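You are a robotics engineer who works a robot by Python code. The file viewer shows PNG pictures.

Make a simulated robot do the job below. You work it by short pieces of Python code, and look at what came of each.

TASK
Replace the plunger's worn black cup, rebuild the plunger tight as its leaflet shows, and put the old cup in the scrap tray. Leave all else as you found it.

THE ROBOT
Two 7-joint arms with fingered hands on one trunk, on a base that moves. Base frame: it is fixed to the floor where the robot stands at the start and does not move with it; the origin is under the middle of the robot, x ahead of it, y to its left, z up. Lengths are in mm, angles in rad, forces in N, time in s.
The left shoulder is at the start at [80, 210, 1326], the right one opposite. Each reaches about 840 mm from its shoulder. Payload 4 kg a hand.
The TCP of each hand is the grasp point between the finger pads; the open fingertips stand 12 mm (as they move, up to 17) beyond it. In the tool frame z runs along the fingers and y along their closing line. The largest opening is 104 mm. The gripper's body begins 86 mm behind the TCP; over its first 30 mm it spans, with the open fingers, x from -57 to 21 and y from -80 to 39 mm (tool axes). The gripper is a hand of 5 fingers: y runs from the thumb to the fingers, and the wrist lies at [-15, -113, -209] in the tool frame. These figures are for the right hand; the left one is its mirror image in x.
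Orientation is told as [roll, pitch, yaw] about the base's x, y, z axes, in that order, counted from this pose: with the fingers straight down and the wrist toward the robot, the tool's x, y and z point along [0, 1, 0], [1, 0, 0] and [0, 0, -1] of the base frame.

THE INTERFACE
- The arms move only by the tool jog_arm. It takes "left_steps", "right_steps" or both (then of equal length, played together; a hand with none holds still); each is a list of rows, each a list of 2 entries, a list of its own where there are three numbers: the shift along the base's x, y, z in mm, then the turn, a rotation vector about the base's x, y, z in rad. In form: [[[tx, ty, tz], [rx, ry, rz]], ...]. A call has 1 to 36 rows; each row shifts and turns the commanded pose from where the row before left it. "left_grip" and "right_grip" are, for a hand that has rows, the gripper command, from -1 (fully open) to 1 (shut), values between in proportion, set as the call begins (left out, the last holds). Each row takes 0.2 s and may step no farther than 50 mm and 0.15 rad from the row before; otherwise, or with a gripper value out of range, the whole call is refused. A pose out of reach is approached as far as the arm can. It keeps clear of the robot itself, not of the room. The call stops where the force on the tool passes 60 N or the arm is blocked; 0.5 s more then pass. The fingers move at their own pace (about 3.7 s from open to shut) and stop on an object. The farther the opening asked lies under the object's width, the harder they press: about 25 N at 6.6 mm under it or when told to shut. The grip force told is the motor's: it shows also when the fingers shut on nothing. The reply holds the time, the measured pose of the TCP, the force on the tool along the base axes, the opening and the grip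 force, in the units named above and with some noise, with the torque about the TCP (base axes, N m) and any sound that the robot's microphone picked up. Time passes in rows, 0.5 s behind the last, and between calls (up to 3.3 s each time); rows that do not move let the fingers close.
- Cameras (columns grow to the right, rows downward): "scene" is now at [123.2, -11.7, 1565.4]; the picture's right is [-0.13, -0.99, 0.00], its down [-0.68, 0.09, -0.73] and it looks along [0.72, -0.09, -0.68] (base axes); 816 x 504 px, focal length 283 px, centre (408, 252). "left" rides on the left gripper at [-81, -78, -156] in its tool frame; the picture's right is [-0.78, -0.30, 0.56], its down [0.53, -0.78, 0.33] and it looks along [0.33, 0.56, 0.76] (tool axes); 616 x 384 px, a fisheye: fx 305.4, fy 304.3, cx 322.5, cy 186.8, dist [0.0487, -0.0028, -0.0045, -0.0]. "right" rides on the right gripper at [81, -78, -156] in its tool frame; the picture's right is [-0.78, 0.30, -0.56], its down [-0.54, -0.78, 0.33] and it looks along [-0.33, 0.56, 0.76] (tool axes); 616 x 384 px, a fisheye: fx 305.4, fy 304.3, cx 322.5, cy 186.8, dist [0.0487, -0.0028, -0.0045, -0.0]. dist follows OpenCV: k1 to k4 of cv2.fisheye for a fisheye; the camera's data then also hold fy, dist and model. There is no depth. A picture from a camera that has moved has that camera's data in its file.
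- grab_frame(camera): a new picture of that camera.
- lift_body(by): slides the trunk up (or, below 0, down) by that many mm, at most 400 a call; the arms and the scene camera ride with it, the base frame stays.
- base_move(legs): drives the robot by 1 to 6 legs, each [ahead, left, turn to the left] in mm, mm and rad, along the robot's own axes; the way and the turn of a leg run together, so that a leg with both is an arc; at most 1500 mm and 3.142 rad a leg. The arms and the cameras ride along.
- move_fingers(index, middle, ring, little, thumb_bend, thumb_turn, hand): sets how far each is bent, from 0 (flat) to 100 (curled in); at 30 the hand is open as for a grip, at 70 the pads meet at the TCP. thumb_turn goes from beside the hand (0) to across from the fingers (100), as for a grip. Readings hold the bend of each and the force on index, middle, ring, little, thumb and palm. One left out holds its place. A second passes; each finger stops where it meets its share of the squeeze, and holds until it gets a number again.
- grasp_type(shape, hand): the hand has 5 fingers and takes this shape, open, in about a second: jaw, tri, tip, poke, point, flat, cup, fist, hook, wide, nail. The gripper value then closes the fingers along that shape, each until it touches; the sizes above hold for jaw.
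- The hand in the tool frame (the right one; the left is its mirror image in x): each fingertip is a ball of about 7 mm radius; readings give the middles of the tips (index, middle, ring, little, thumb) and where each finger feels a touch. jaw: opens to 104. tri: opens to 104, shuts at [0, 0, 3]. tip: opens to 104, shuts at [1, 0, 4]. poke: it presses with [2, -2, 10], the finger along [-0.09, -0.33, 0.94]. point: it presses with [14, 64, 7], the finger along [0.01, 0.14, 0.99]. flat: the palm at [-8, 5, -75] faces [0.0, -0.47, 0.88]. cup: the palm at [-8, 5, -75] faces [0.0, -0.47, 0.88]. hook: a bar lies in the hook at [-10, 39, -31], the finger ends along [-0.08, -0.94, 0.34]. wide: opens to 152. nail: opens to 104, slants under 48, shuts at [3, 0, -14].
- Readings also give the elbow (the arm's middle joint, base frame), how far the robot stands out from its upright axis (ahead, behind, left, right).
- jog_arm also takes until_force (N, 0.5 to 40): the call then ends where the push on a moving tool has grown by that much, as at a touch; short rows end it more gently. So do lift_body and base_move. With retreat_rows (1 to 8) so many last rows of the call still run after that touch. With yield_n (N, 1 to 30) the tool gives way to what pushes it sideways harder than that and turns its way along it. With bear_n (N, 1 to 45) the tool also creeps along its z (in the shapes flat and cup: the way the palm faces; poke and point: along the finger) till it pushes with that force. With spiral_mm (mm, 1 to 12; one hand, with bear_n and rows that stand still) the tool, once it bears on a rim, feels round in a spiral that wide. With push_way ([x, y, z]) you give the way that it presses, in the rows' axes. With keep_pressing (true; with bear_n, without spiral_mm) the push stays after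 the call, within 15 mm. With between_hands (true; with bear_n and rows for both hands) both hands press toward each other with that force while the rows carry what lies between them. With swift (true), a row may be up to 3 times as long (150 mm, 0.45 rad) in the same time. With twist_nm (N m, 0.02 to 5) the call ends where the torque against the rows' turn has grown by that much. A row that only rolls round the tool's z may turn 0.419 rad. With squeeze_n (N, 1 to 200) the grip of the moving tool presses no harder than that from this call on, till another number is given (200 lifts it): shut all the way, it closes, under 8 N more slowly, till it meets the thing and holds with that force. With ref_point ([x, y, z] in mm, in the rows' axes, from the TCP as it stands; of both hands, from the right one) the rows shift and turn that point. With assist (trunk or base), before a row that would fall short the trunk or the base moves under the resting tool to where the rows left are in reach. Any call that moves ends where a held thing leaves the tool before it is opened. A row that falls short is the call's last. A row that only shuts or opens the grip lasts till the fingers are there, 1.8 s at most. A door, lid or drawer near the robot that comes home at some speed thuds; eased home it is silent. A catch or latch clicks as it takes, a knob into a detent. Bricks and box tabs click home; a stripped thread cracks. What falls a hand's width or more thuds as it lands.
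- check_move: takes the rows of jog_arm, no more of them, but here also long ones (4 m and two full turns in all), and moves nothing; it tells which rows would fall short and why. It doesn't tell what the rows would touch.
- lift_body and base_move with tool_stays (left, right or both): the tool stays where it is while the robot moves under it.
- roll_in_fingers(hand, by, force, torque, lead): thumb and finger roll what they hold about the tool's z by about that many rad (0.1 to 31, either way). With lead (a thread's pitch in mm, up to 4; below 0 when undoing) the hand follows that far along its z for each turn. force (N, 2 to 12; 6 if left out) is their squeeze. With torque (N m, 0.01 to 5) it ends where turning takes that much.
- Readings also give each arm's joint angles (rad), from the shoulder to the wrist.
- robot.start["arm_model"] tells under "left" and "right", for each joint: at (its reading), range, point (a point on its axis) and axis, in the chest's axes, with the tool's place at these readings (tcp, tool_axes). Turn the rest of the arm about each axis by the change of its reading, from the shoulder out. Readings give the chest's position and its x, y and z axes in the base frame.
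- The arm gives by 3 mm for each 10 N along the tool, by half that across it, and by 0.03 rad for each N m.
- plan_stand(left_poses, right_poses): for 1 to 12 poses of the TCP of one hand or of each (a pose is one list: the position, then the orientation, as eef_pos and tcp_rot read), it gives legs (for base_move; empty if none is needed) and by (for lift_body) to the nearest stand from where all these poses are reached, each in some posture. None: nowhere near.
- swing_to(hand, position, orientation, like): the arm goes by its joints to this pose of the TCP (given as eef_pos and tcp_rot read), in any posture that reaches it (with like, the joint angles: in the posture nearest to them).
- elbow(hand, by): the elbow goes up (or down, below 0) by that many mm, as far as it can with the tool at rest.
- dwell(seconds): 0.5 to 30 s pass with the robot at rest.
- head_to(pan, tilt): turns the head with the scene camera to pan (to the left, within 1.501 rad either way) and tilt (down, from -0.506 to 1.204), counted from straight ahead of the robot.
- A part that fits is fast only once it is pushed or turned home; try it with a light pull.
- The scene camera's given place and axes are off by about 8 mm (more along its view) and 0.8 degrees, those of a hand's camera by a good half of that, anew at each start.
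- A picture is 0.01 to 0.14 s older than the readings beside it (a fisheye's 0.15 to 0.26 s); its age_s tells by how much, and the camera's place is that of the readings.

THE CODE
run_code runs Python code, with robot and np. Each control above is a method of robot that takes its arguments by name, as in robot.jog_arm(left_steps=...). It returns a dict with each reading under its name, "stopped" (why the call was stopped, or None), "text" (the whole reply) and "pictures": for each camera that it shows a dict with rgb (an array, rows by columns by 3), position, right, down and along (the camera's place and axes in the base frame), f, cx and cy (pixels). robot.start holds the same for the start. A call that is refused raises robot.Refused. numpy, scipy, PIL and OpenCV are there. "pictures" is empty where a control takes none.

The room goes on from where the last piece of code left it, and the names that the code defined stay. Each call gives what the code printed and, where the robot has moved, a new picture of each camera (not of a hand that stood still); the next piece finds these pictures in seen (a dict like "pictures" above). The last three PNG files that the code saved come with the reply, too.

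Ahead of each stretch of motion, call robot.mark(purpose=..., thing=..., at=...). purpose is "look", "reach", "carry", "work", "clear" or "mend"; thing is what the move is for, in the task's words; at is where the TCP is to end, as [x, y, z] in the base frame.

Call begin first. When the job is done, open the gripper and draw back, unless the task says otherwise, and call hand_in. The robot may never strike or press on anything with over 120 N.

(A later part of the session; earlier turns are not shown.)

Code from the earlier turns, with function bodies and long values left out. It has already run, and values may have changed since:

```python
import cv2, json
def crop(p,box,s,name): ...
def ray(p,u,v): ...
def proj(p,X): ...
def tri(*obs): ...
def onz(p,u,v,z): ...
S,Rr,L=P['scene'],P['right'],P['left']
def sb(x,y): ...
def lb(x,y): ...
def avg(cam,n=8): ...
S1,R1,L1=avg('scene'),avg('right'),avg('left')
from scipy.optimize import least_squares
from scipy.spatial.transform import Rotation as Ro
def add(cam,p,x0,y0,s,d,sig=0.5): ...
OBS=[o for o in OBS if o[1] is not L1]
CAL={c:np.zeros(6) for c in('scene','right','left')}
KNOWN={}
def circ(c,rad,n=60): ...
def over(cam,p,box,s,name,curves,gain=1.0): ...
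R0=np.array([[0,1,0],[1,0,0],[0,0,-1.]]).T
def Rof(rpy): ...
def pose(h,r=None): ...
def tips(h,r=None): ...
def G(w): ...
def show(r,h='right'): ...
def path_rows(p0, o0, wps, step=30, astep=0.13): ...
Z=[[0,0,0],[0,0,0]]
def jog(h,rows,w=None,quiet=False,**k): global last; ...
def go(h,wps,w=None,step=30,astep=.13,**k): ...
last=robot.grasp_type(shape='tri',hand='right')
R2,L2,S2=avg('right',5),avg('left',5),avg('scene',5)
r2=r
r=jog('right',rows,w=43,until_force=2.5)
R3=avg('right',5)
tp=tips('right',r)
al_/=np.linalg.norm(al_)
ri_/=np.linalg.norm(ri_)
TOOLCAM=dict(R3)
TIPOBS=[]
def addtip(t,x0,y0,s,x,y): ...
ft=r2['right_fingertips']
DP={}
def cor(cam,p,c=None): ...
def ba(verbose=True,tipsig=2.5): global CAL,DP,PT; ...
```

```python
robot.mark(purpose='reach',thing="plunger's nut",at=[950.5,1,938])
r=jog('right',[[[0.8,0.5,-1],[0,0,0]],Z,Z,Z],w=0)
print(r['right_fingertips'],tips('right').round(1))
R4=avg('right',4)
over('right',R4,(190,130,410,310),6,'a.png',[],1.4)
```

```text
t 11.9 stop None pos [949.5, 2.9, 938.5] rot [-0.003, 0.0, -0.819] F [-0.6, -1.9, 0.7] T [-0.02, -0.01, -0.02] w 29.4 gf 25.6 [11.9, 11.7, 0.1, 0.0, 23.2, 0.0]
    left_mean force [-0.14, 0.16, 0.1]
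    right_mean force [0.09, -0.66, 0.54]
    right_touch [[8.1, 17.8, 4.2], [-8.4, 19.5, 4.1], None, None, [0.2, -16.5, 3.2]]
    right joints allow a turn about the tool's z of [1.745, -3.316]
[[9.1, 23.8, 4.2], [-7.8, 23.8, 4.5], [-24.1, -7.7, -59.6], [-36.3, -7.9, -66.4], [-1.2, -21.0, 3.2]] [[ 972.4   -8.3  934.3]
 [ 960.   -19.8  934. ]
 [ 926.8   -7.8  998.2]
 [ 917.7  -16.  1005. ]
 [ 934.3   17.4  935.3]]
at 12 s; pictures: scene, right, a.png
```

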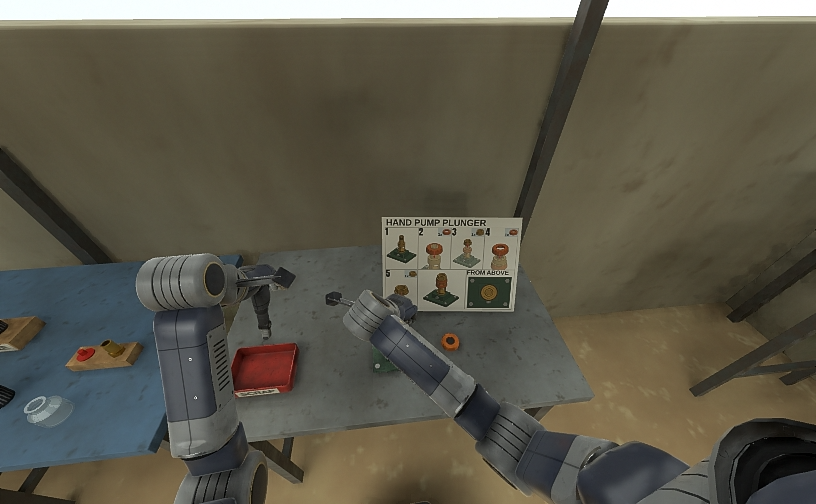

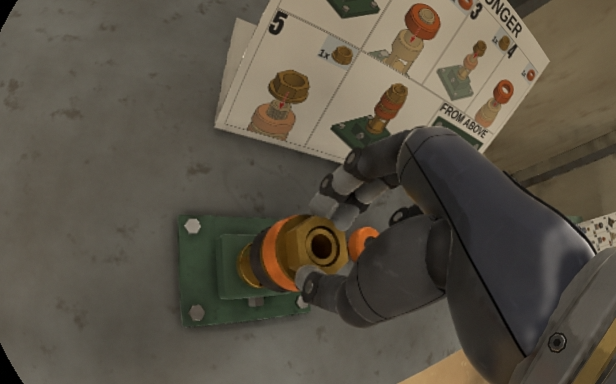

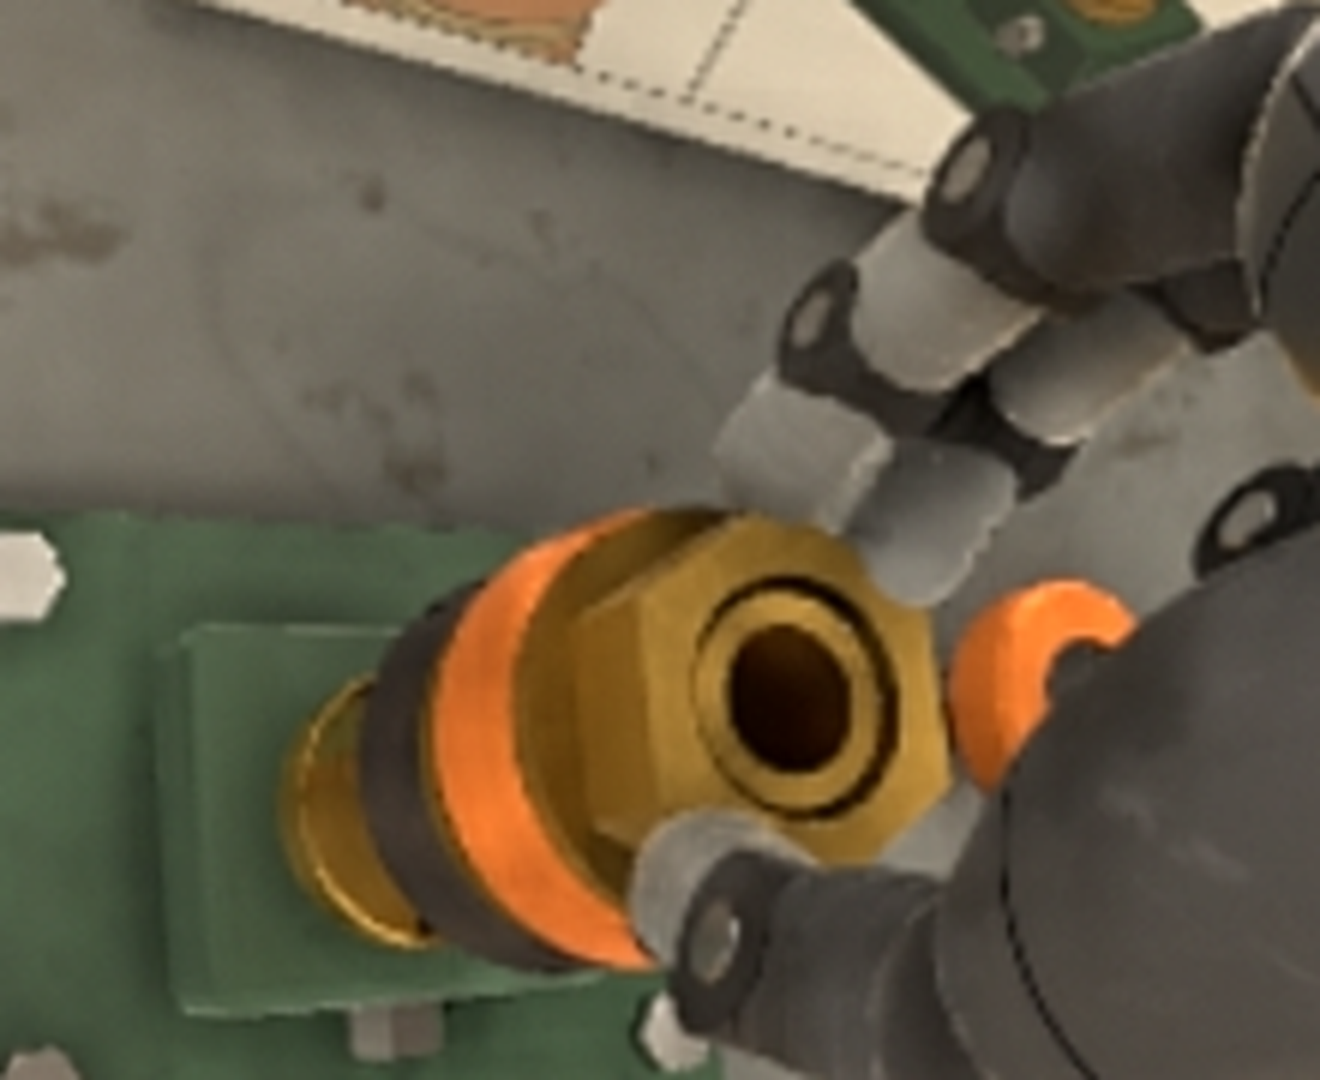

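```python
robot.mark(purpose='work',thing="plunger's nut",at=[950,2,939])
r=jog('right',[[[0,0,0.03],[0,0,0.0873]]]*6,twist_nm=2.5,ref_point=[0.6,-0.7,0])
print(r['right_fingertips'])
R5=avg('right',3)
over('right',R5,(190,130,410,310),6,'a.png',[],1.4)
```

```text
t 13.7 stop None pos [949.1, 2.7, 938.8] rot [0.001, 0.003, -0.299] F [-3.1, -0.6, 0.4] T [0.02, 0.05, -0.05] w 26.8 gf 24.8 [11.7, 11.3, 0.0, 0.0, 25.8, 0.0]
    right_touch [[8.3, 18.5, 3.7], [-8.4, 18.1, 4.2], None, None, [0.9, -18.2, 4.1]]
    right joints allow a turn about the tool's z of [2.269, -2.793]
[[7.6, 22.7, 3.9], [-8.9, 23.3, 4.1], [-25.4, -4.9, -66.0], [-37.2, -6.0, -71.7], [-0.4, -22.2, 2.7]]
at 14 s; pictures: scene, right, a.png
```

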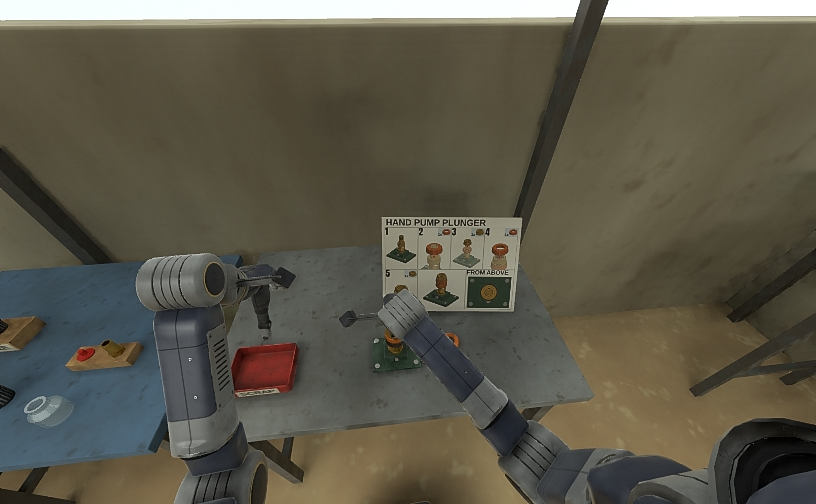

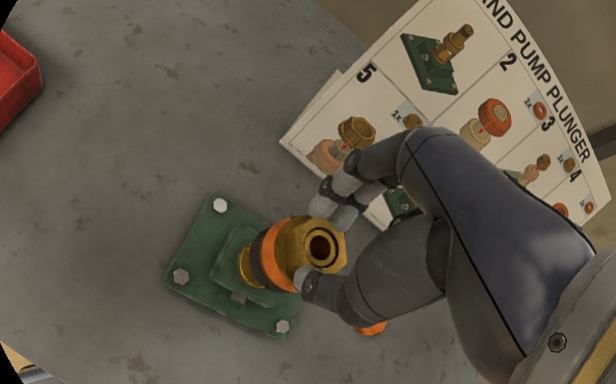

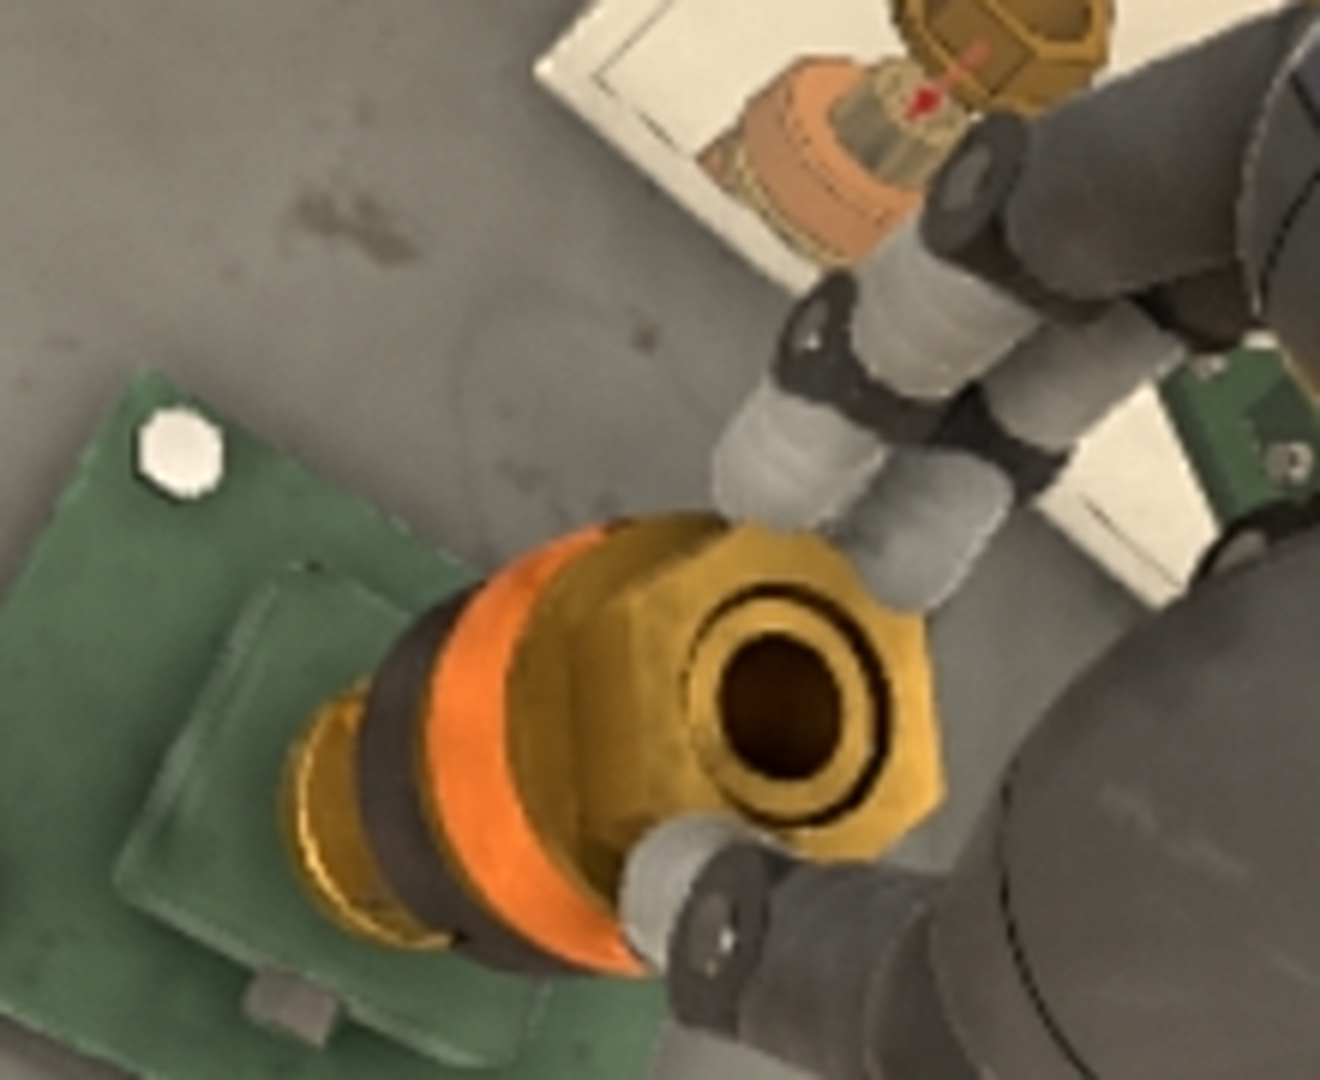

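```python
r=jog('right',[[[0,0,0.12],[0,0,np.pi/2/5]]]*5+[Z,Z],twist_nm=1.5)
print(r['right_fingertips'],r['right_joint angles'])
R6=avg('right',3);r6=r
over('right',R6,(150,130,410,350),5,'a.png',[],1.4)
```

```text
t 15.2 stop None pos [948.2, 1.6, 938.4] rot [0.003, 0.0, 1.271] F [-4.7, -3.0, -0.1] T [-0.12, 0.07, -0.05] w 26.7 gf 25.1 [11.9, 10.3, 0.0, 0.0, 26.1, 0.0]
    left_mean force [0.11, 0.52, 0.24]
    right_mean force [-5.47, -2.36, -0.08]
    right_touch [[7.6, 18.4, 3.9], [-7.8, 18.7, 3.3], None, None, [1.1, -18.0, 2.3]]
    right joints allow a turn about the tool's z of [3.84, -1.222]
[[7.6, 22.7, 3.9], [-8.1, 21.3, 3.2], [-25.4, -4.9, -66.0], [-37.2, -6.0, -71.7], [0.9, -22.2, 2.6]] [0.202, 0.707, -0.637, 1.127, 0.993, -1.459, -1.164]
at 15 s; pictures: scene, right, a.png
```

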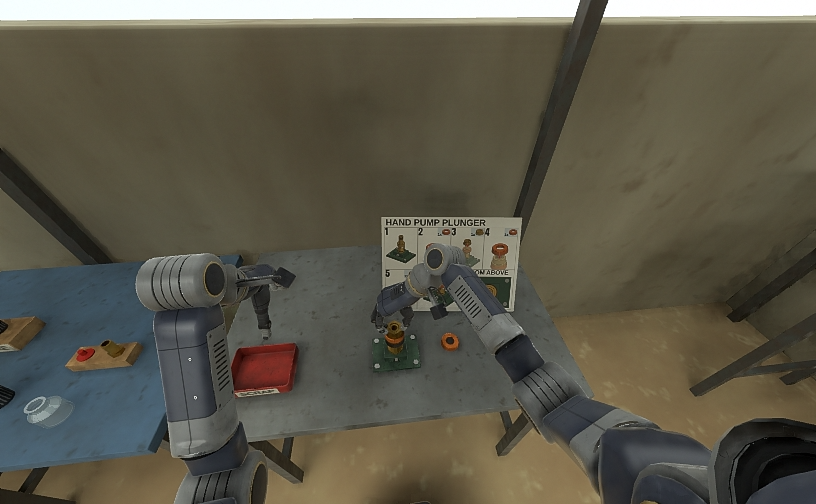

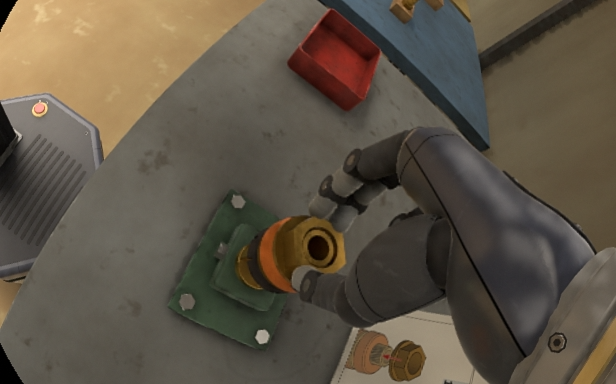

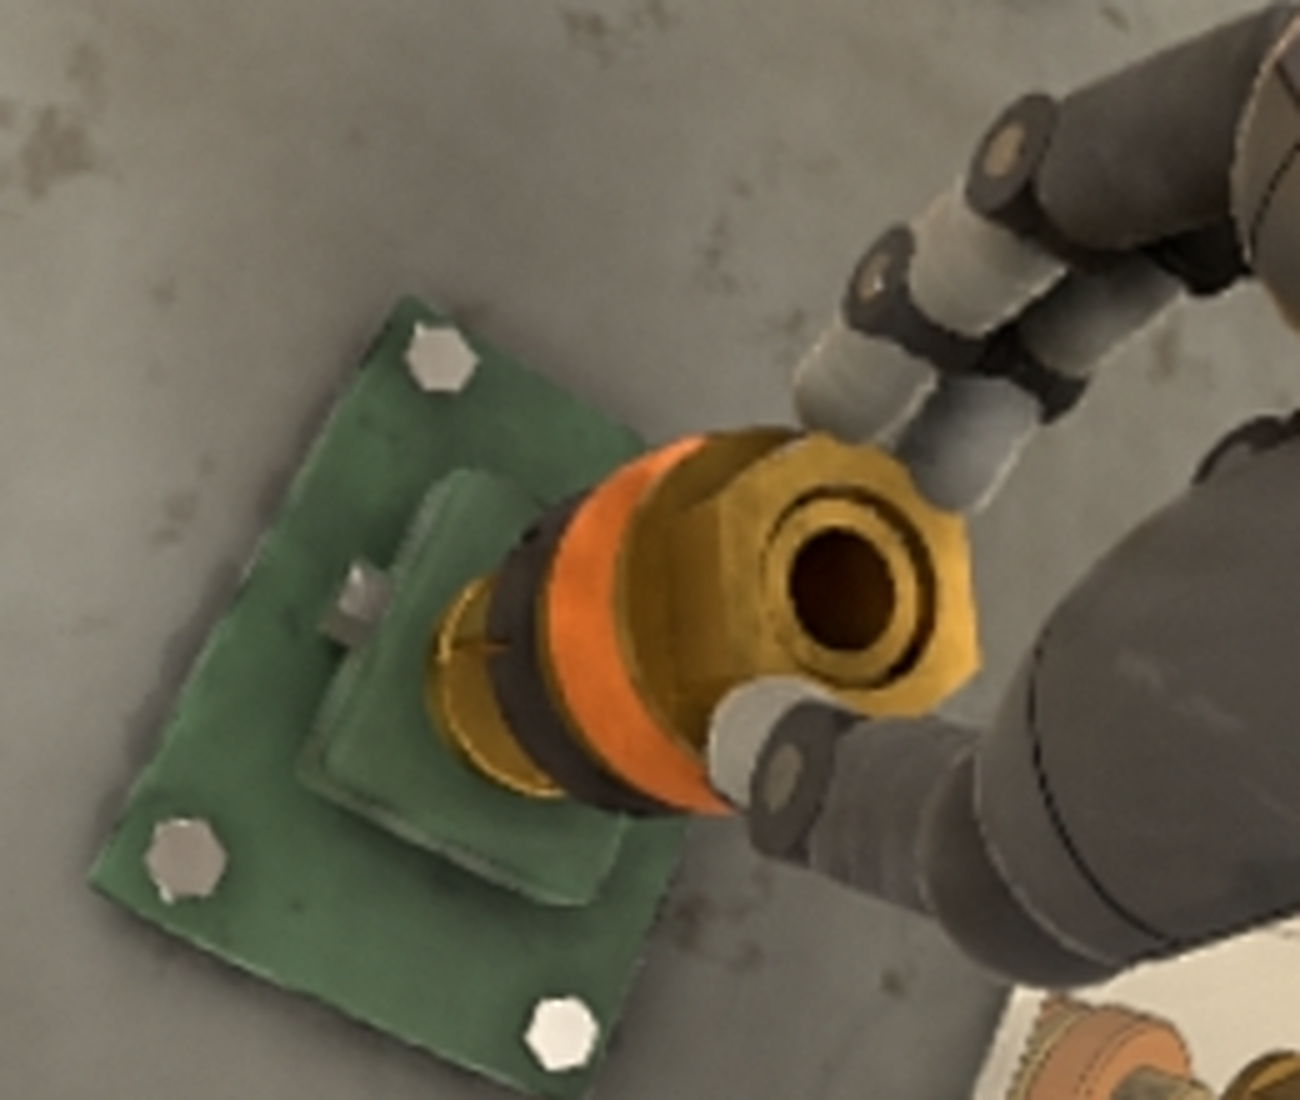

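```python
add('right',R6,150,130,5,dict(top=(842,590),bFL=(441,359),bFR=(189,856),bBR=(563,1032)),0.4)
add('right',R5,190,130,6,dict(top=(781,706),bBL=(182,450),lBL=(534,70)),0.4)
ba()
ST=2*np.pi/3
def mf(r,h='right'): return np.array(r.get(h+'_mean force',r[h+'_contact_force']))
def brief(r,h='right'): print(r['time_s'],r['stopped'],r[h+'_eef_pos'],r[h+'_tcp_rot'],'F',mf(r,h),'Tz',r[h+'_torque'][2],'w',r[h+'_grip_width'],r[h+'_finger forces'],[ (k,r[k]) for k in r if 'sound' in k or 'hear' in k])
def undo(lead,pull,back):
    r=jog('right',[Z],w=48,quiet=True)
    if r['right_grip_width']<43: brief(r);raise Exception('not open')
    r=jog('right',[[[0,0,-back/6],[0,0,-ST/6]]]*6,quiet=True);brief(r)
    r=jog('right',[Z],w=0,quiet=True);brief(r)
    r=jog('right',[[[0,0,(lead+pull)/6],[0,0,ST/6]]]*6+[Z,Z],twist_nm=1.5,quiet=True);brief(r)
    return r
robot.mark(purpose='work',thing="plunger's nut",at=[949,2,940])
r=undo(0.8,1.0,0)
R7=avg('right',3)
over('right',R7,(240,190,380,310),8,'a.png',[],1.4)
```

```text
rms 0.5
scene [2.4 2.2 0.6] [0.0029 0.0034 0.0012]
right [-1.2 -0.9  8.9] [-0.004   0.0061 -0.0058]
left [2.4 1.8 4.2] [ 0.0006 -0.0012  0.002 ]
bBL [1003.1   38.2  814.7] [0.7 0.8 1.7]
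bBR [971.7 -63.3 814.7] [0.8 0.8 1.7]
bFL [930.3  60.5 814.7] [0.7 0.7 1.7]
bFR [899.2 -40.7 814.7] [0.7 0.7 1.7]
cup [ 918.7 -158.6  813.4] [0.9 1.  2. ]
top [951.   -1.4 932.5] [0.6 0.6 1.3]
hex [950.9  -1.5 934.5]
19.5 None [951.0, 2.9, 937.4] [-0.002, 0.007, -0.82] F [ 0.8 -1.6 -0.1] Tz 0.0 w 48.3 [0.1, 0.0, 0.0, 0.1, 0.0, 0.0] []
21.2 None [951.4, 2.5, 936.9] [-0.002, 0.007, -0.82] F [ 0.9  -0.37  0.07] Tz -0.06 w 29.5 [12.3, 10.4, 0.0, 0.1, 20.4, 0.1] []
23.1 None [949.7, 1.6, 938.8] [-0.001, 0.002, 1.274] F [-5.19 -0.66 -1.65] Tz -0.07 w 27.7 [12.3, 8.8, 0.1, 0.1, 24.2, 0.0] []
at 23 s; pictures: scene, a.png
```

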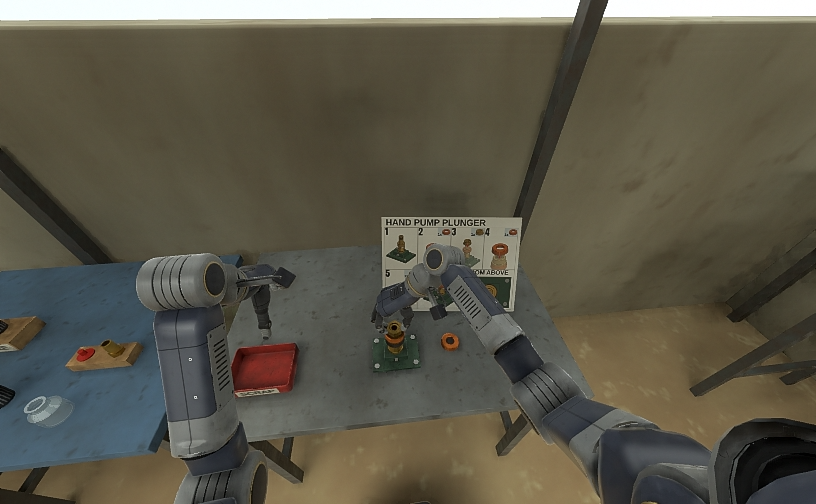

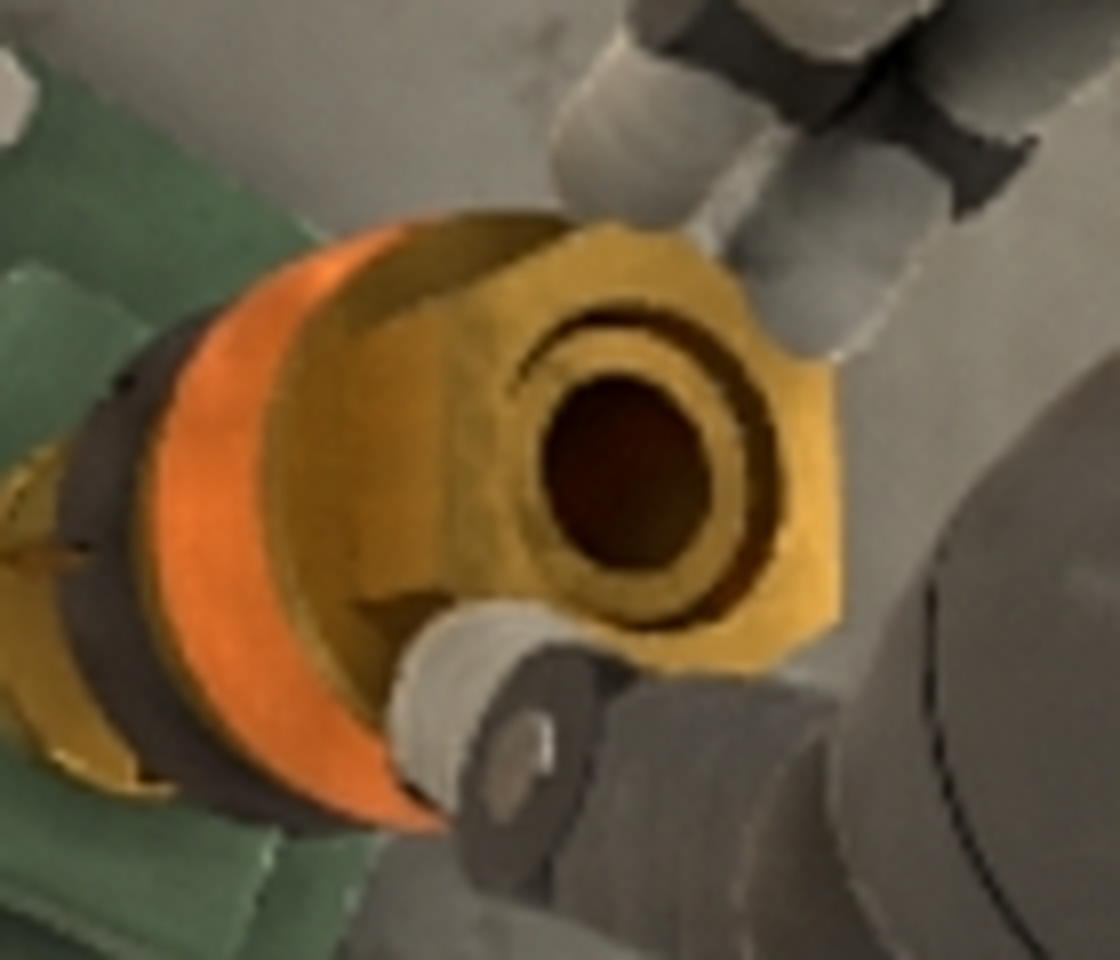

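```python
r=undo(0.8,1.2,2.5)
if mf(r)[2]<-1.8: r=undo(0.8,1.2,1.2)
R8=avg('right',3)
over('right',R8,(240,190,380,310),8,'a.png',[],1.4)
```

```text
26.8 None [952.0, 3.0, 938.5] [0.004, -0.002, -0.823] F [ 0.5  0.5 -0.4] Tz -0.03 w 47.6 [0.0, 0.0, 0.0, 0.0, 0.0, 0.1] []
28.3 None [952.8, 3.0, 937.5] [0.0, 0.0, -0.815] F [ 1.07 -0.31 -0.07] Tz 0.03 w 27.6 [10.7, 11.5, 0.0, 0.0, 20.3, 0.1] []
30.2 None [947.6, 0.6, 937.8] [0.004, 0.003, 1.275] F [-6.74 -0.34 -0.32] Tz -0.03 w 23.8 [13.6, 12.8, 0.0, 0.1, 24.7, 0.0] []
at 30 s; pictures: scene, right, a.png
```

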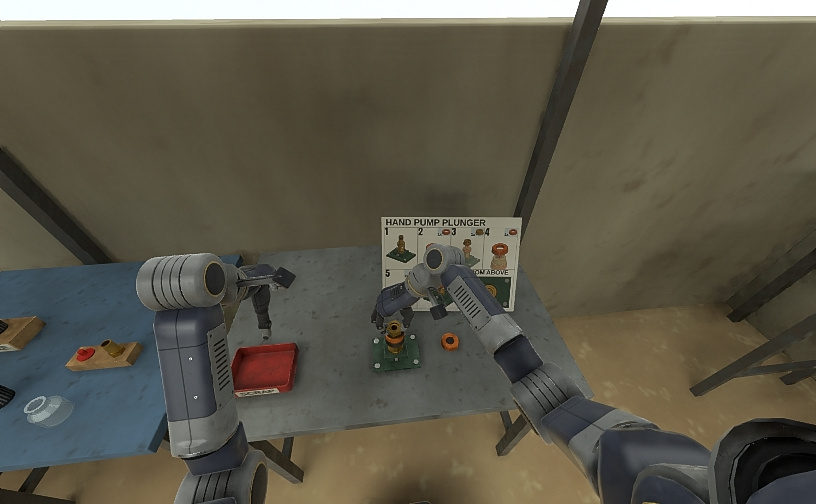

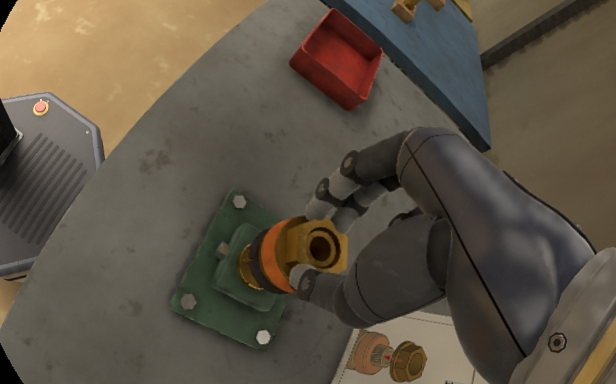

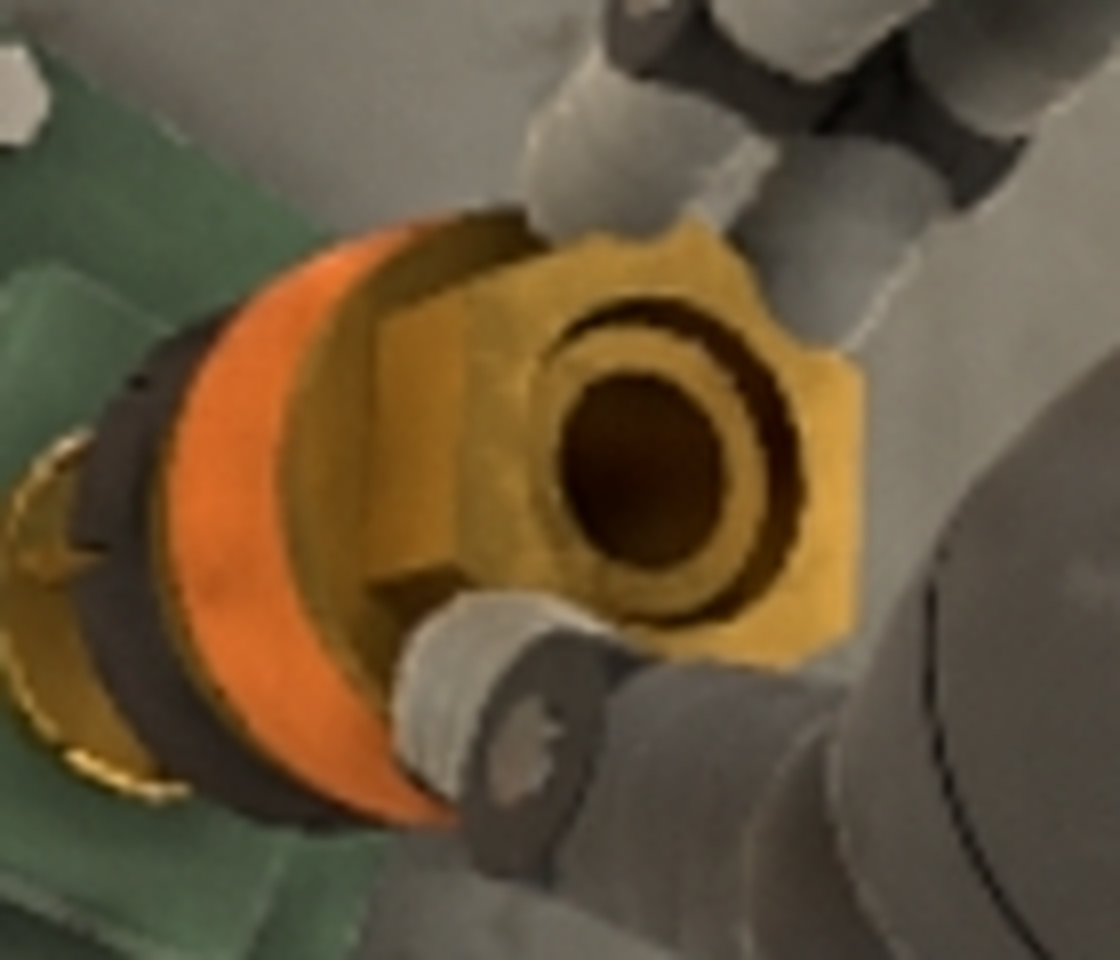

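```python
def hole(p,box=(295,220,350,275),thr=32):
    g=p['rgb'][box[1]:box[3],box[0]:box[2]].astype(float);g=cv2.resize(g[...,1],None,fx=4,fy=4,interpolation=cv2.INTER_CUBIC)
    m=(g<thr).astype(np.uint8);m=cv2.morphologyEx(m,cv2.MORPH_OPEN,cv2.getStructuringElement(cv2.MORPH_ELLIPSE,(31,31)))
    n,lab,st,ce=cv2.connectedComponentsWithStats(m);i=1+np.argmax(st[1:,4])
    return np.array([box[0]+(ce[i][0]+.5)/4-.5,box[1]+(ce[i][1]+.5)/4-.5]),st[i,4]/16
for nm in('R3','R4','R5','R6','R7','R8'):
    q=globals()[nm];uv,a=hole(q)
    print(nm,uv.round(1),a,'raw',[onz(TOOLCAM,*uv,z)[:2] for z in(2,5)],'cal',[onz(cor('right',TOOLCAM),*uv,z)[:2] for z in(2,5)],'world',onz(cor('right',q,CAL['right']),*uv,933))
for t,u,v in TIPOBS: print(t,onz(cor('right',TOOLCAM),u,v,t[2]))
print(last['right_fingertips'],last.get('right_touch'))
for k,q in dict(Rr=Rr,R1=R1,R2=R2,R3=R3,R5=R5,R6=R6).items(): print(k,DP[id(q)].round(4))
```

```text
R3 [317.2 246.7] 378.3125 raw [array([ 0.6, -3.2]), array([-0.9, -1.8])] cal [array([ 1. , -1.3]), array([-0.5,  0.1])] world [951.2   0.2 933. ]
R4 [321.  246.4] 382.9375 raw [array([-1.9, -1.6]), array([-3.4, -0.2])] cal [array([-1.3,  0.2]), array([-3. ,  1.6])] world [950.2  -1.  933. ]
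R5 [319.6 247.6] 379.375 raw [array([-1.2, -2.9]), array([-2.8, -1.4])] cal [array([-0.7, -1. ]), array([-2.3,  0.4])] world [949.9  -0.4 933. ]
R6 [317.8 247.7] 393.0625 raw [array([-0. , -3.6]), array([-1.6, -2.2])] cal [array([ 0.4, -1.7]), array([-1.2, -0.2])] world [950.6  -2.3 933. ]
R7 [317.6 248.8] 400.0625 raw [array([-0.2, -4.3]), array([-1.7, -2.9])] cal [array([ 0.3, -2.3]), array([-1.3, -0.9])] world [950.1  -0.7 933. ]
R8 [319.7 248.4] 397.25 raw [array([-1.5, -3.3]), array([-3.1, -1.9])] cal [array([-1. , -1.4]), array([-2.6, -0. ])] world [949.5  -0.9 933. ]
[ 8.2 29.1  4.2] [ 8.2 29.2  4.2]
[-9.1 27.7  4.1] [-10.2  29.2   4.1]
[  0.4 -29.7   2.6] [  0.9 -29.4   2.6]
[ 9.4 33.7  3.6] [ 8.6 33.5  3.6]
[-8.3 33.8  4.1] [-9.7 34.3  4.1]
[  0.6 -35.3   3.2] [ -0.1 -34.4   3.2]
[[10.1, 20.3, 4.2], [-9.0, 20.9, 4.7], [-25.2, -4.1, -66.6], [-37.6, -4.8, -70.8], [2.9, -22.9, 3.3]] [[7.0, 17.3, 3.0], [-8.0, 17.5, 4.1], None, None, [1.7, -17.7, 3.3]]
Rr [ 0.1418 -0.1048 -0.0671  0.0007  0.0007  0.0007]
R1 [ 0.1954  0.4997 -0.0416 -0.0014  0.0005 -0.0012]
R2 [-0.974   0.2046  0.7159 -0.0004 -0.0004  0.0004]
R3 [ 0.6627 -0.0926 -0.6429 -0.0001  0.0012  0.0001]
R5 [ 0.4306 -0.4327 -0.0341 -0.0002 -0.0007 -0.0008]
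R6 [ 0.0226 -0.3447  0.3384  0.0011  0.0006 -0.0001]
at 30 s; pictures: none, as the robot has not moved
```

```python
def hexfit(pts,x0,y0,s):
    uv={k:np.array([x0+x/s-.5,y0+y/s-.5]) for k,(x,y) in pts.items()};q=cor('right',TOOLCAM)
    def f(a): return np.concatenate([proj(q,[a[0]+20.8*np.cos(a[3]+k*np.pi/3),a[1]+20.8*np.sin(a[3]+k*np.pi/3),a[2]])-u for k,u in uv.items()])
    s_=least_squares(f,[0,0,0,0.]);return s_.x[:3].round(1),round(np.degrees(s_.x[3]),1),np.abs(s_.fun).max().round(1)
print(hexfit({0:(467,290),1:(693,210),2:(862,367),3:(857,625),5:(462,567)},240,190,8))
print(hexfit({0:(616,596),1:(756,504),2:(904,596),3:(929,779),5:(635,812)},190,130,6))
```

```text
(array([-3.2,  0.3,  1.5]), np.float64(10.9), np.float64(1.3))
(array([-1.8,  1.6,  5.1]), np.float64(-0.3), np.float64(0.8))
at 30 s; pictures: none, as the robot has not moved
```

```python
def undo(lead,pull,back,dxy=(0,0),extra=0,sq=14):
    r=jog('right',[Z],w=48,quiet=True)
    if r['right_grip_width']<43: brief(r);raise Exception('not open')
    r=jog('right',[[[dxy[0]/6,dxy[1]/6,-back/6],[0,0,-(ST+extra)/6]]]*6,quiet=True);brief(r)
    print('  stud',onz(cor('right',TOOLCAM),*hole(r['pictures']['right'])[0],r['right_eef_pos'][2]-932.5))
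    r=jog('right',[Z],w=0,quiet=True,squeeze_n=sq);brief(r)
    r=jog('right',[[[0,0,(lead+pull)/6],[0,0,ST/6]]]*6+[Z,Z],twist_nm=1.5,quiet=True);brief(r)
    print('  stud',onz(cor('right',TOOLCAM),*hole(r['pictures']['right'])[0],r['right_eef_pos'][2]-932.5))
    return r
r=undo(0.8,1.2,2.0,(0.4,-1.8),0.19)
print(r['right_fingertips'])
R9=avg('right',3)
over('right',R9,(240,190,380,310),8,'a.png',[],1.4)
```

```text
33.9 None [953.3, 1.4, 938.6] [-0.001, 0.005, -1.009] F [-0.2  0.3 -0.8] Tz 0.0 w 48.5 [0.0, 0.1, 0.1, 0.0, 0.0, 0.1] []
Traceback (most recent call last):
  File "code24", line 11, in <module>
    r=undo(0.8,1.2,2.0,(0.4,-1.8),0.19)
  File "code24", line 6, in undo
    print('  stud',onz(cor('right',TOOLCAM),*hole(r['pictures']['right'])[0],r['right_eef_pos'][2]-932.5))
                                                  ~~~~~~~~~~~~~^^^^^^^^^
KeyError: 'right'
at 34 s; pictures: scene, right
```

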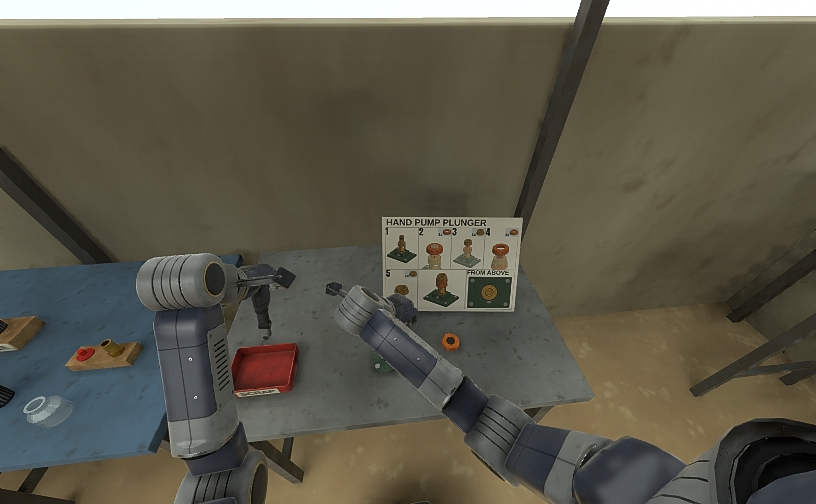

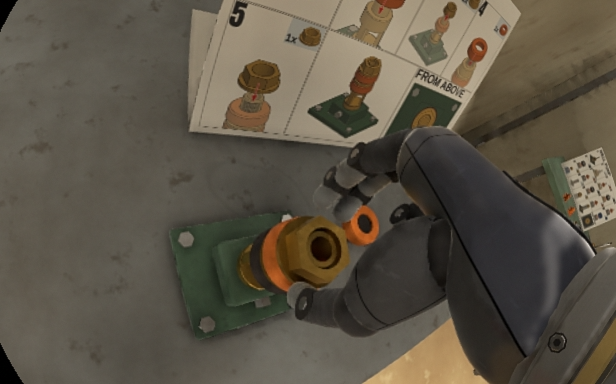

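```python
R9=avg('right',3)
def studtool(p=None,r=None):
    r=r or last;p=p or avg('right',2);uv,a=hole(p)
    t=onz(cor('right',TOOLCAM),*uv,r['right_eef_pos'][2]-932.5);P_,o=pose('right',r);w=Rof(o).as_matrix()@R0@t
    print('  stud uv',uv.round(1),'area',a,'tool',t,'world off',w.round(1),'abs',(P_+w).round(1));return w
studtool(R9)
over('right',R9,(160,170,390,345),6,'a.png',[],1.4)
print(last['text'])
```

```text
stud uv [320.8 248.5] area 407.875 tool [-3.9  0.8  6.1] world off [-2.9 -2.7 -6.1] abs [950.4  -1.3 932.5]
time_s: 33.9
left_eef_pos: [994.2, 239.3, 1090.3]
left_tcp_rot: [0.0, 0.003, -0.276]
left_contact_force: [0.0, -0.2, 0.1]
left_torque: [0.04, -0.01, 0.03]
left_grip_width: 103.8
left_finger_force: 0.1
left_shape: jaw
left_bend: [30.0, 30.0, 30.0, 30.0, 30.0, 97.0]
left_finger forces: [0.0, 0.1, 0.1, 0.1, 0.0, 0.0]
left_fingertips: [[-5.7, 57.9, 3.4], [10.8, 58.6, 4.0], [28.5, 59.9, 0.0], [43.3, 57.0, -19.6], [-0.1, -58.5, 2.1]]
left_joint angles: [0.12, 0.51, -0.08, 1.963, 0.063, -1.824, 0.0]
left_elbow: [723.5, 333.2, 1053.5]
right_eef_pos: [953.3, 1.4, 938.6]
right_tcp_rot: [-0.001, 0.005, -1.009]
right_contact_force: [-0.2, 0.3, -0.8]
right_torque: [-0.02, -0.01, 0.0]
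right_grip_width: 48.5
right_finger_force: 0.0
right_shape: tri
right_bend: [51.0, 52.0, 95.0, 96.0, 51.0, 100.0]
right_finger forces: [0.0, 0.1, 0.1, 0.0, 0.0, 0.1]
right_fingertips: [[8.3, 30.5, 4.3], [-8.1, 31.8, 3.8], [-24.4, -7.8, -55.3], [-36.4, -8.8, -62.5], [1.0, -32.6, 3.6]]
right_joint angles: [-0.318, 0.571, -0.473, 1.285, -0.394, -1.717, 1.393]
right_elbow: [626.4, -57.6, 1062.5]
right joints allow a turn about the tool's z of: [1.571, -3.491]
trunk travel left (down, up): [-701.0, 139.0]
robot x, y, heading: [464.3, 175.1, -0.28]
stands out: [572.0, 270.0, 283.0, 291.0]
chest position: [463.4, 171.3, 1325.1]
chest axes: [[0.962, -0.2732, -0.0025], [0.2732, 0.962, -0.0006], [0.0026, -0.0001, 1.0]]
head pan, tilt: [-0.129, 0.75]
at 34 s; pictures: a.png
```

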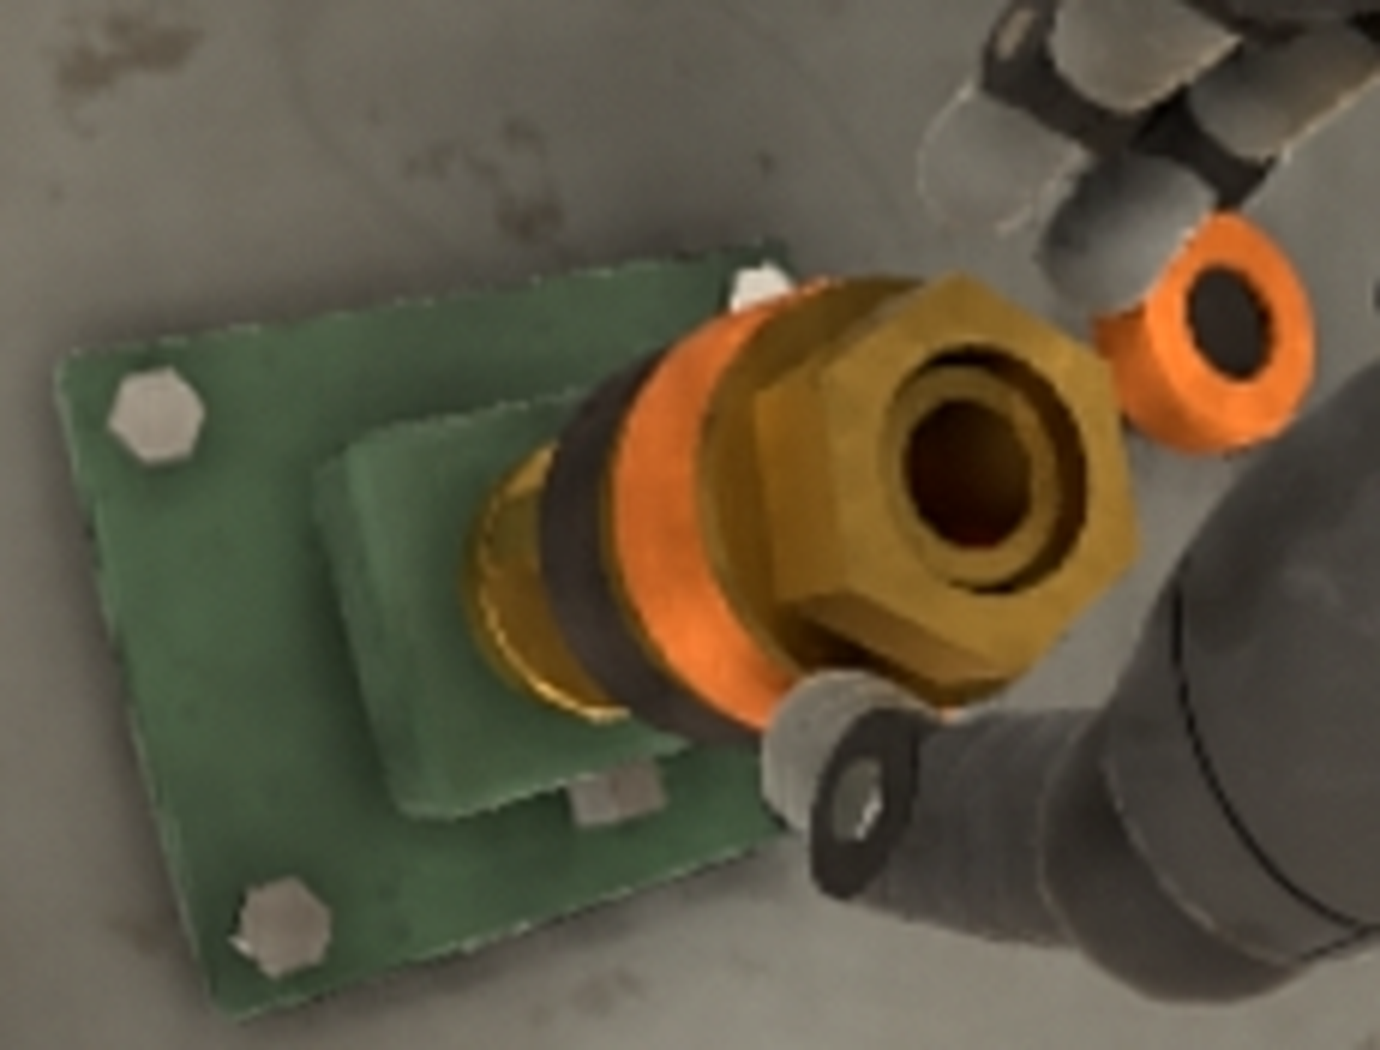

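```python
add('right',R9,160,170,6,dict(top=(968,474),bBL=(158,413),bFL=(286,926),cup=(1230,322)),0.4)
ba()
print(hexfit({0:(821,367),1:(958,272),2:(1108,366),3:(1138,548),5:(842,591)},160,170,6))
C=np.array([950.5,-0.6]);p,o=pose('right')
d=np.r_[C,936.8]-p
r=jog('right',[[list(d),[0,0,0]],Z,Z],w=0,quiet=True,squeeze_n=14);brief(r);studtool()
r=jog('right',[[[2.4/6,1.2/6,2/6],[0,0,ST/6]]]*6+[Z,Z],twist_nm=1.5,quiet=True);brief(r);studtool()
print(r['right_fingertips'])
R10=avg('right',3)
over('right',R10,(240,190,380,310),8,'a.png',[],1.4)
```

```text
rms 0.5
scene [2.5 2.2 0.4] [0.0031 0.0033 0.0011]
right [-1.2 -0.9  8.5] [-0.0039  0.006  -0.0055]
left [2.4 1.9 3.8] [ 0.0007 -0.0011  0.0017]
bBL [1002.6   38.2  815.6] [0.7 0.7 1.7]
bBR [971.2 -63.1 815.6] [0.8 0.8 1.7]
bFL [929.8  60.6 815.6] [0.6 0.7 1.7]
bFR [898.8 -40.5 815.6] [0.7 0.7 1.7]
cup [ 918.4 -158.5  814.1] [0.8 1.  1.9]
top [950.6  -1.3 933.2] [0.5 0.6 1.3]
hex [950.5  -1.4 935.1]
(array([-2.9,  0. ,  1.1]), np.float64(-1.0), np.float64(1.0))
35.6 None [948.8, -1.6, 937.0] [-0.004, 0.006, -1.008] F [ 0.02 -1.79  0.25] Tz -0.07 w 30.0 [8.2, 6.3, 0.1, 0.0, 12.0, 0.0] []
  stud uv [315.8 245.2] area 417.4375 tool [1.  0.2 4.5] world off [ 0.9  0.4 -4.5] abs [949.7  -1.2 932.5]
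37.5 None [951.5, 0.3, 936.8] [-0.001, -0.001, 1.086] F [ 3.28  0.15 -2.74] Tz -0.06 w 28.8 [7.8, 6.5, 0.1, 0.0, 12.5, 0.0] []
  stud uv [314.3 246. ] area 419.375 tool [ 1.8 -0.8  4.3] world off [-2.   0.1 -4.3] abs [949.5   0.4 932.5]
[[8.7, 20.7, 4.6], [-8.6, 22.8, 4.3], [-25.3, -5.0, -65.5], [-36.8, -4.9, -71.1], [0.0, -24.3, 2.5]]
at 37 s; pictures: scene, right, a.png
```

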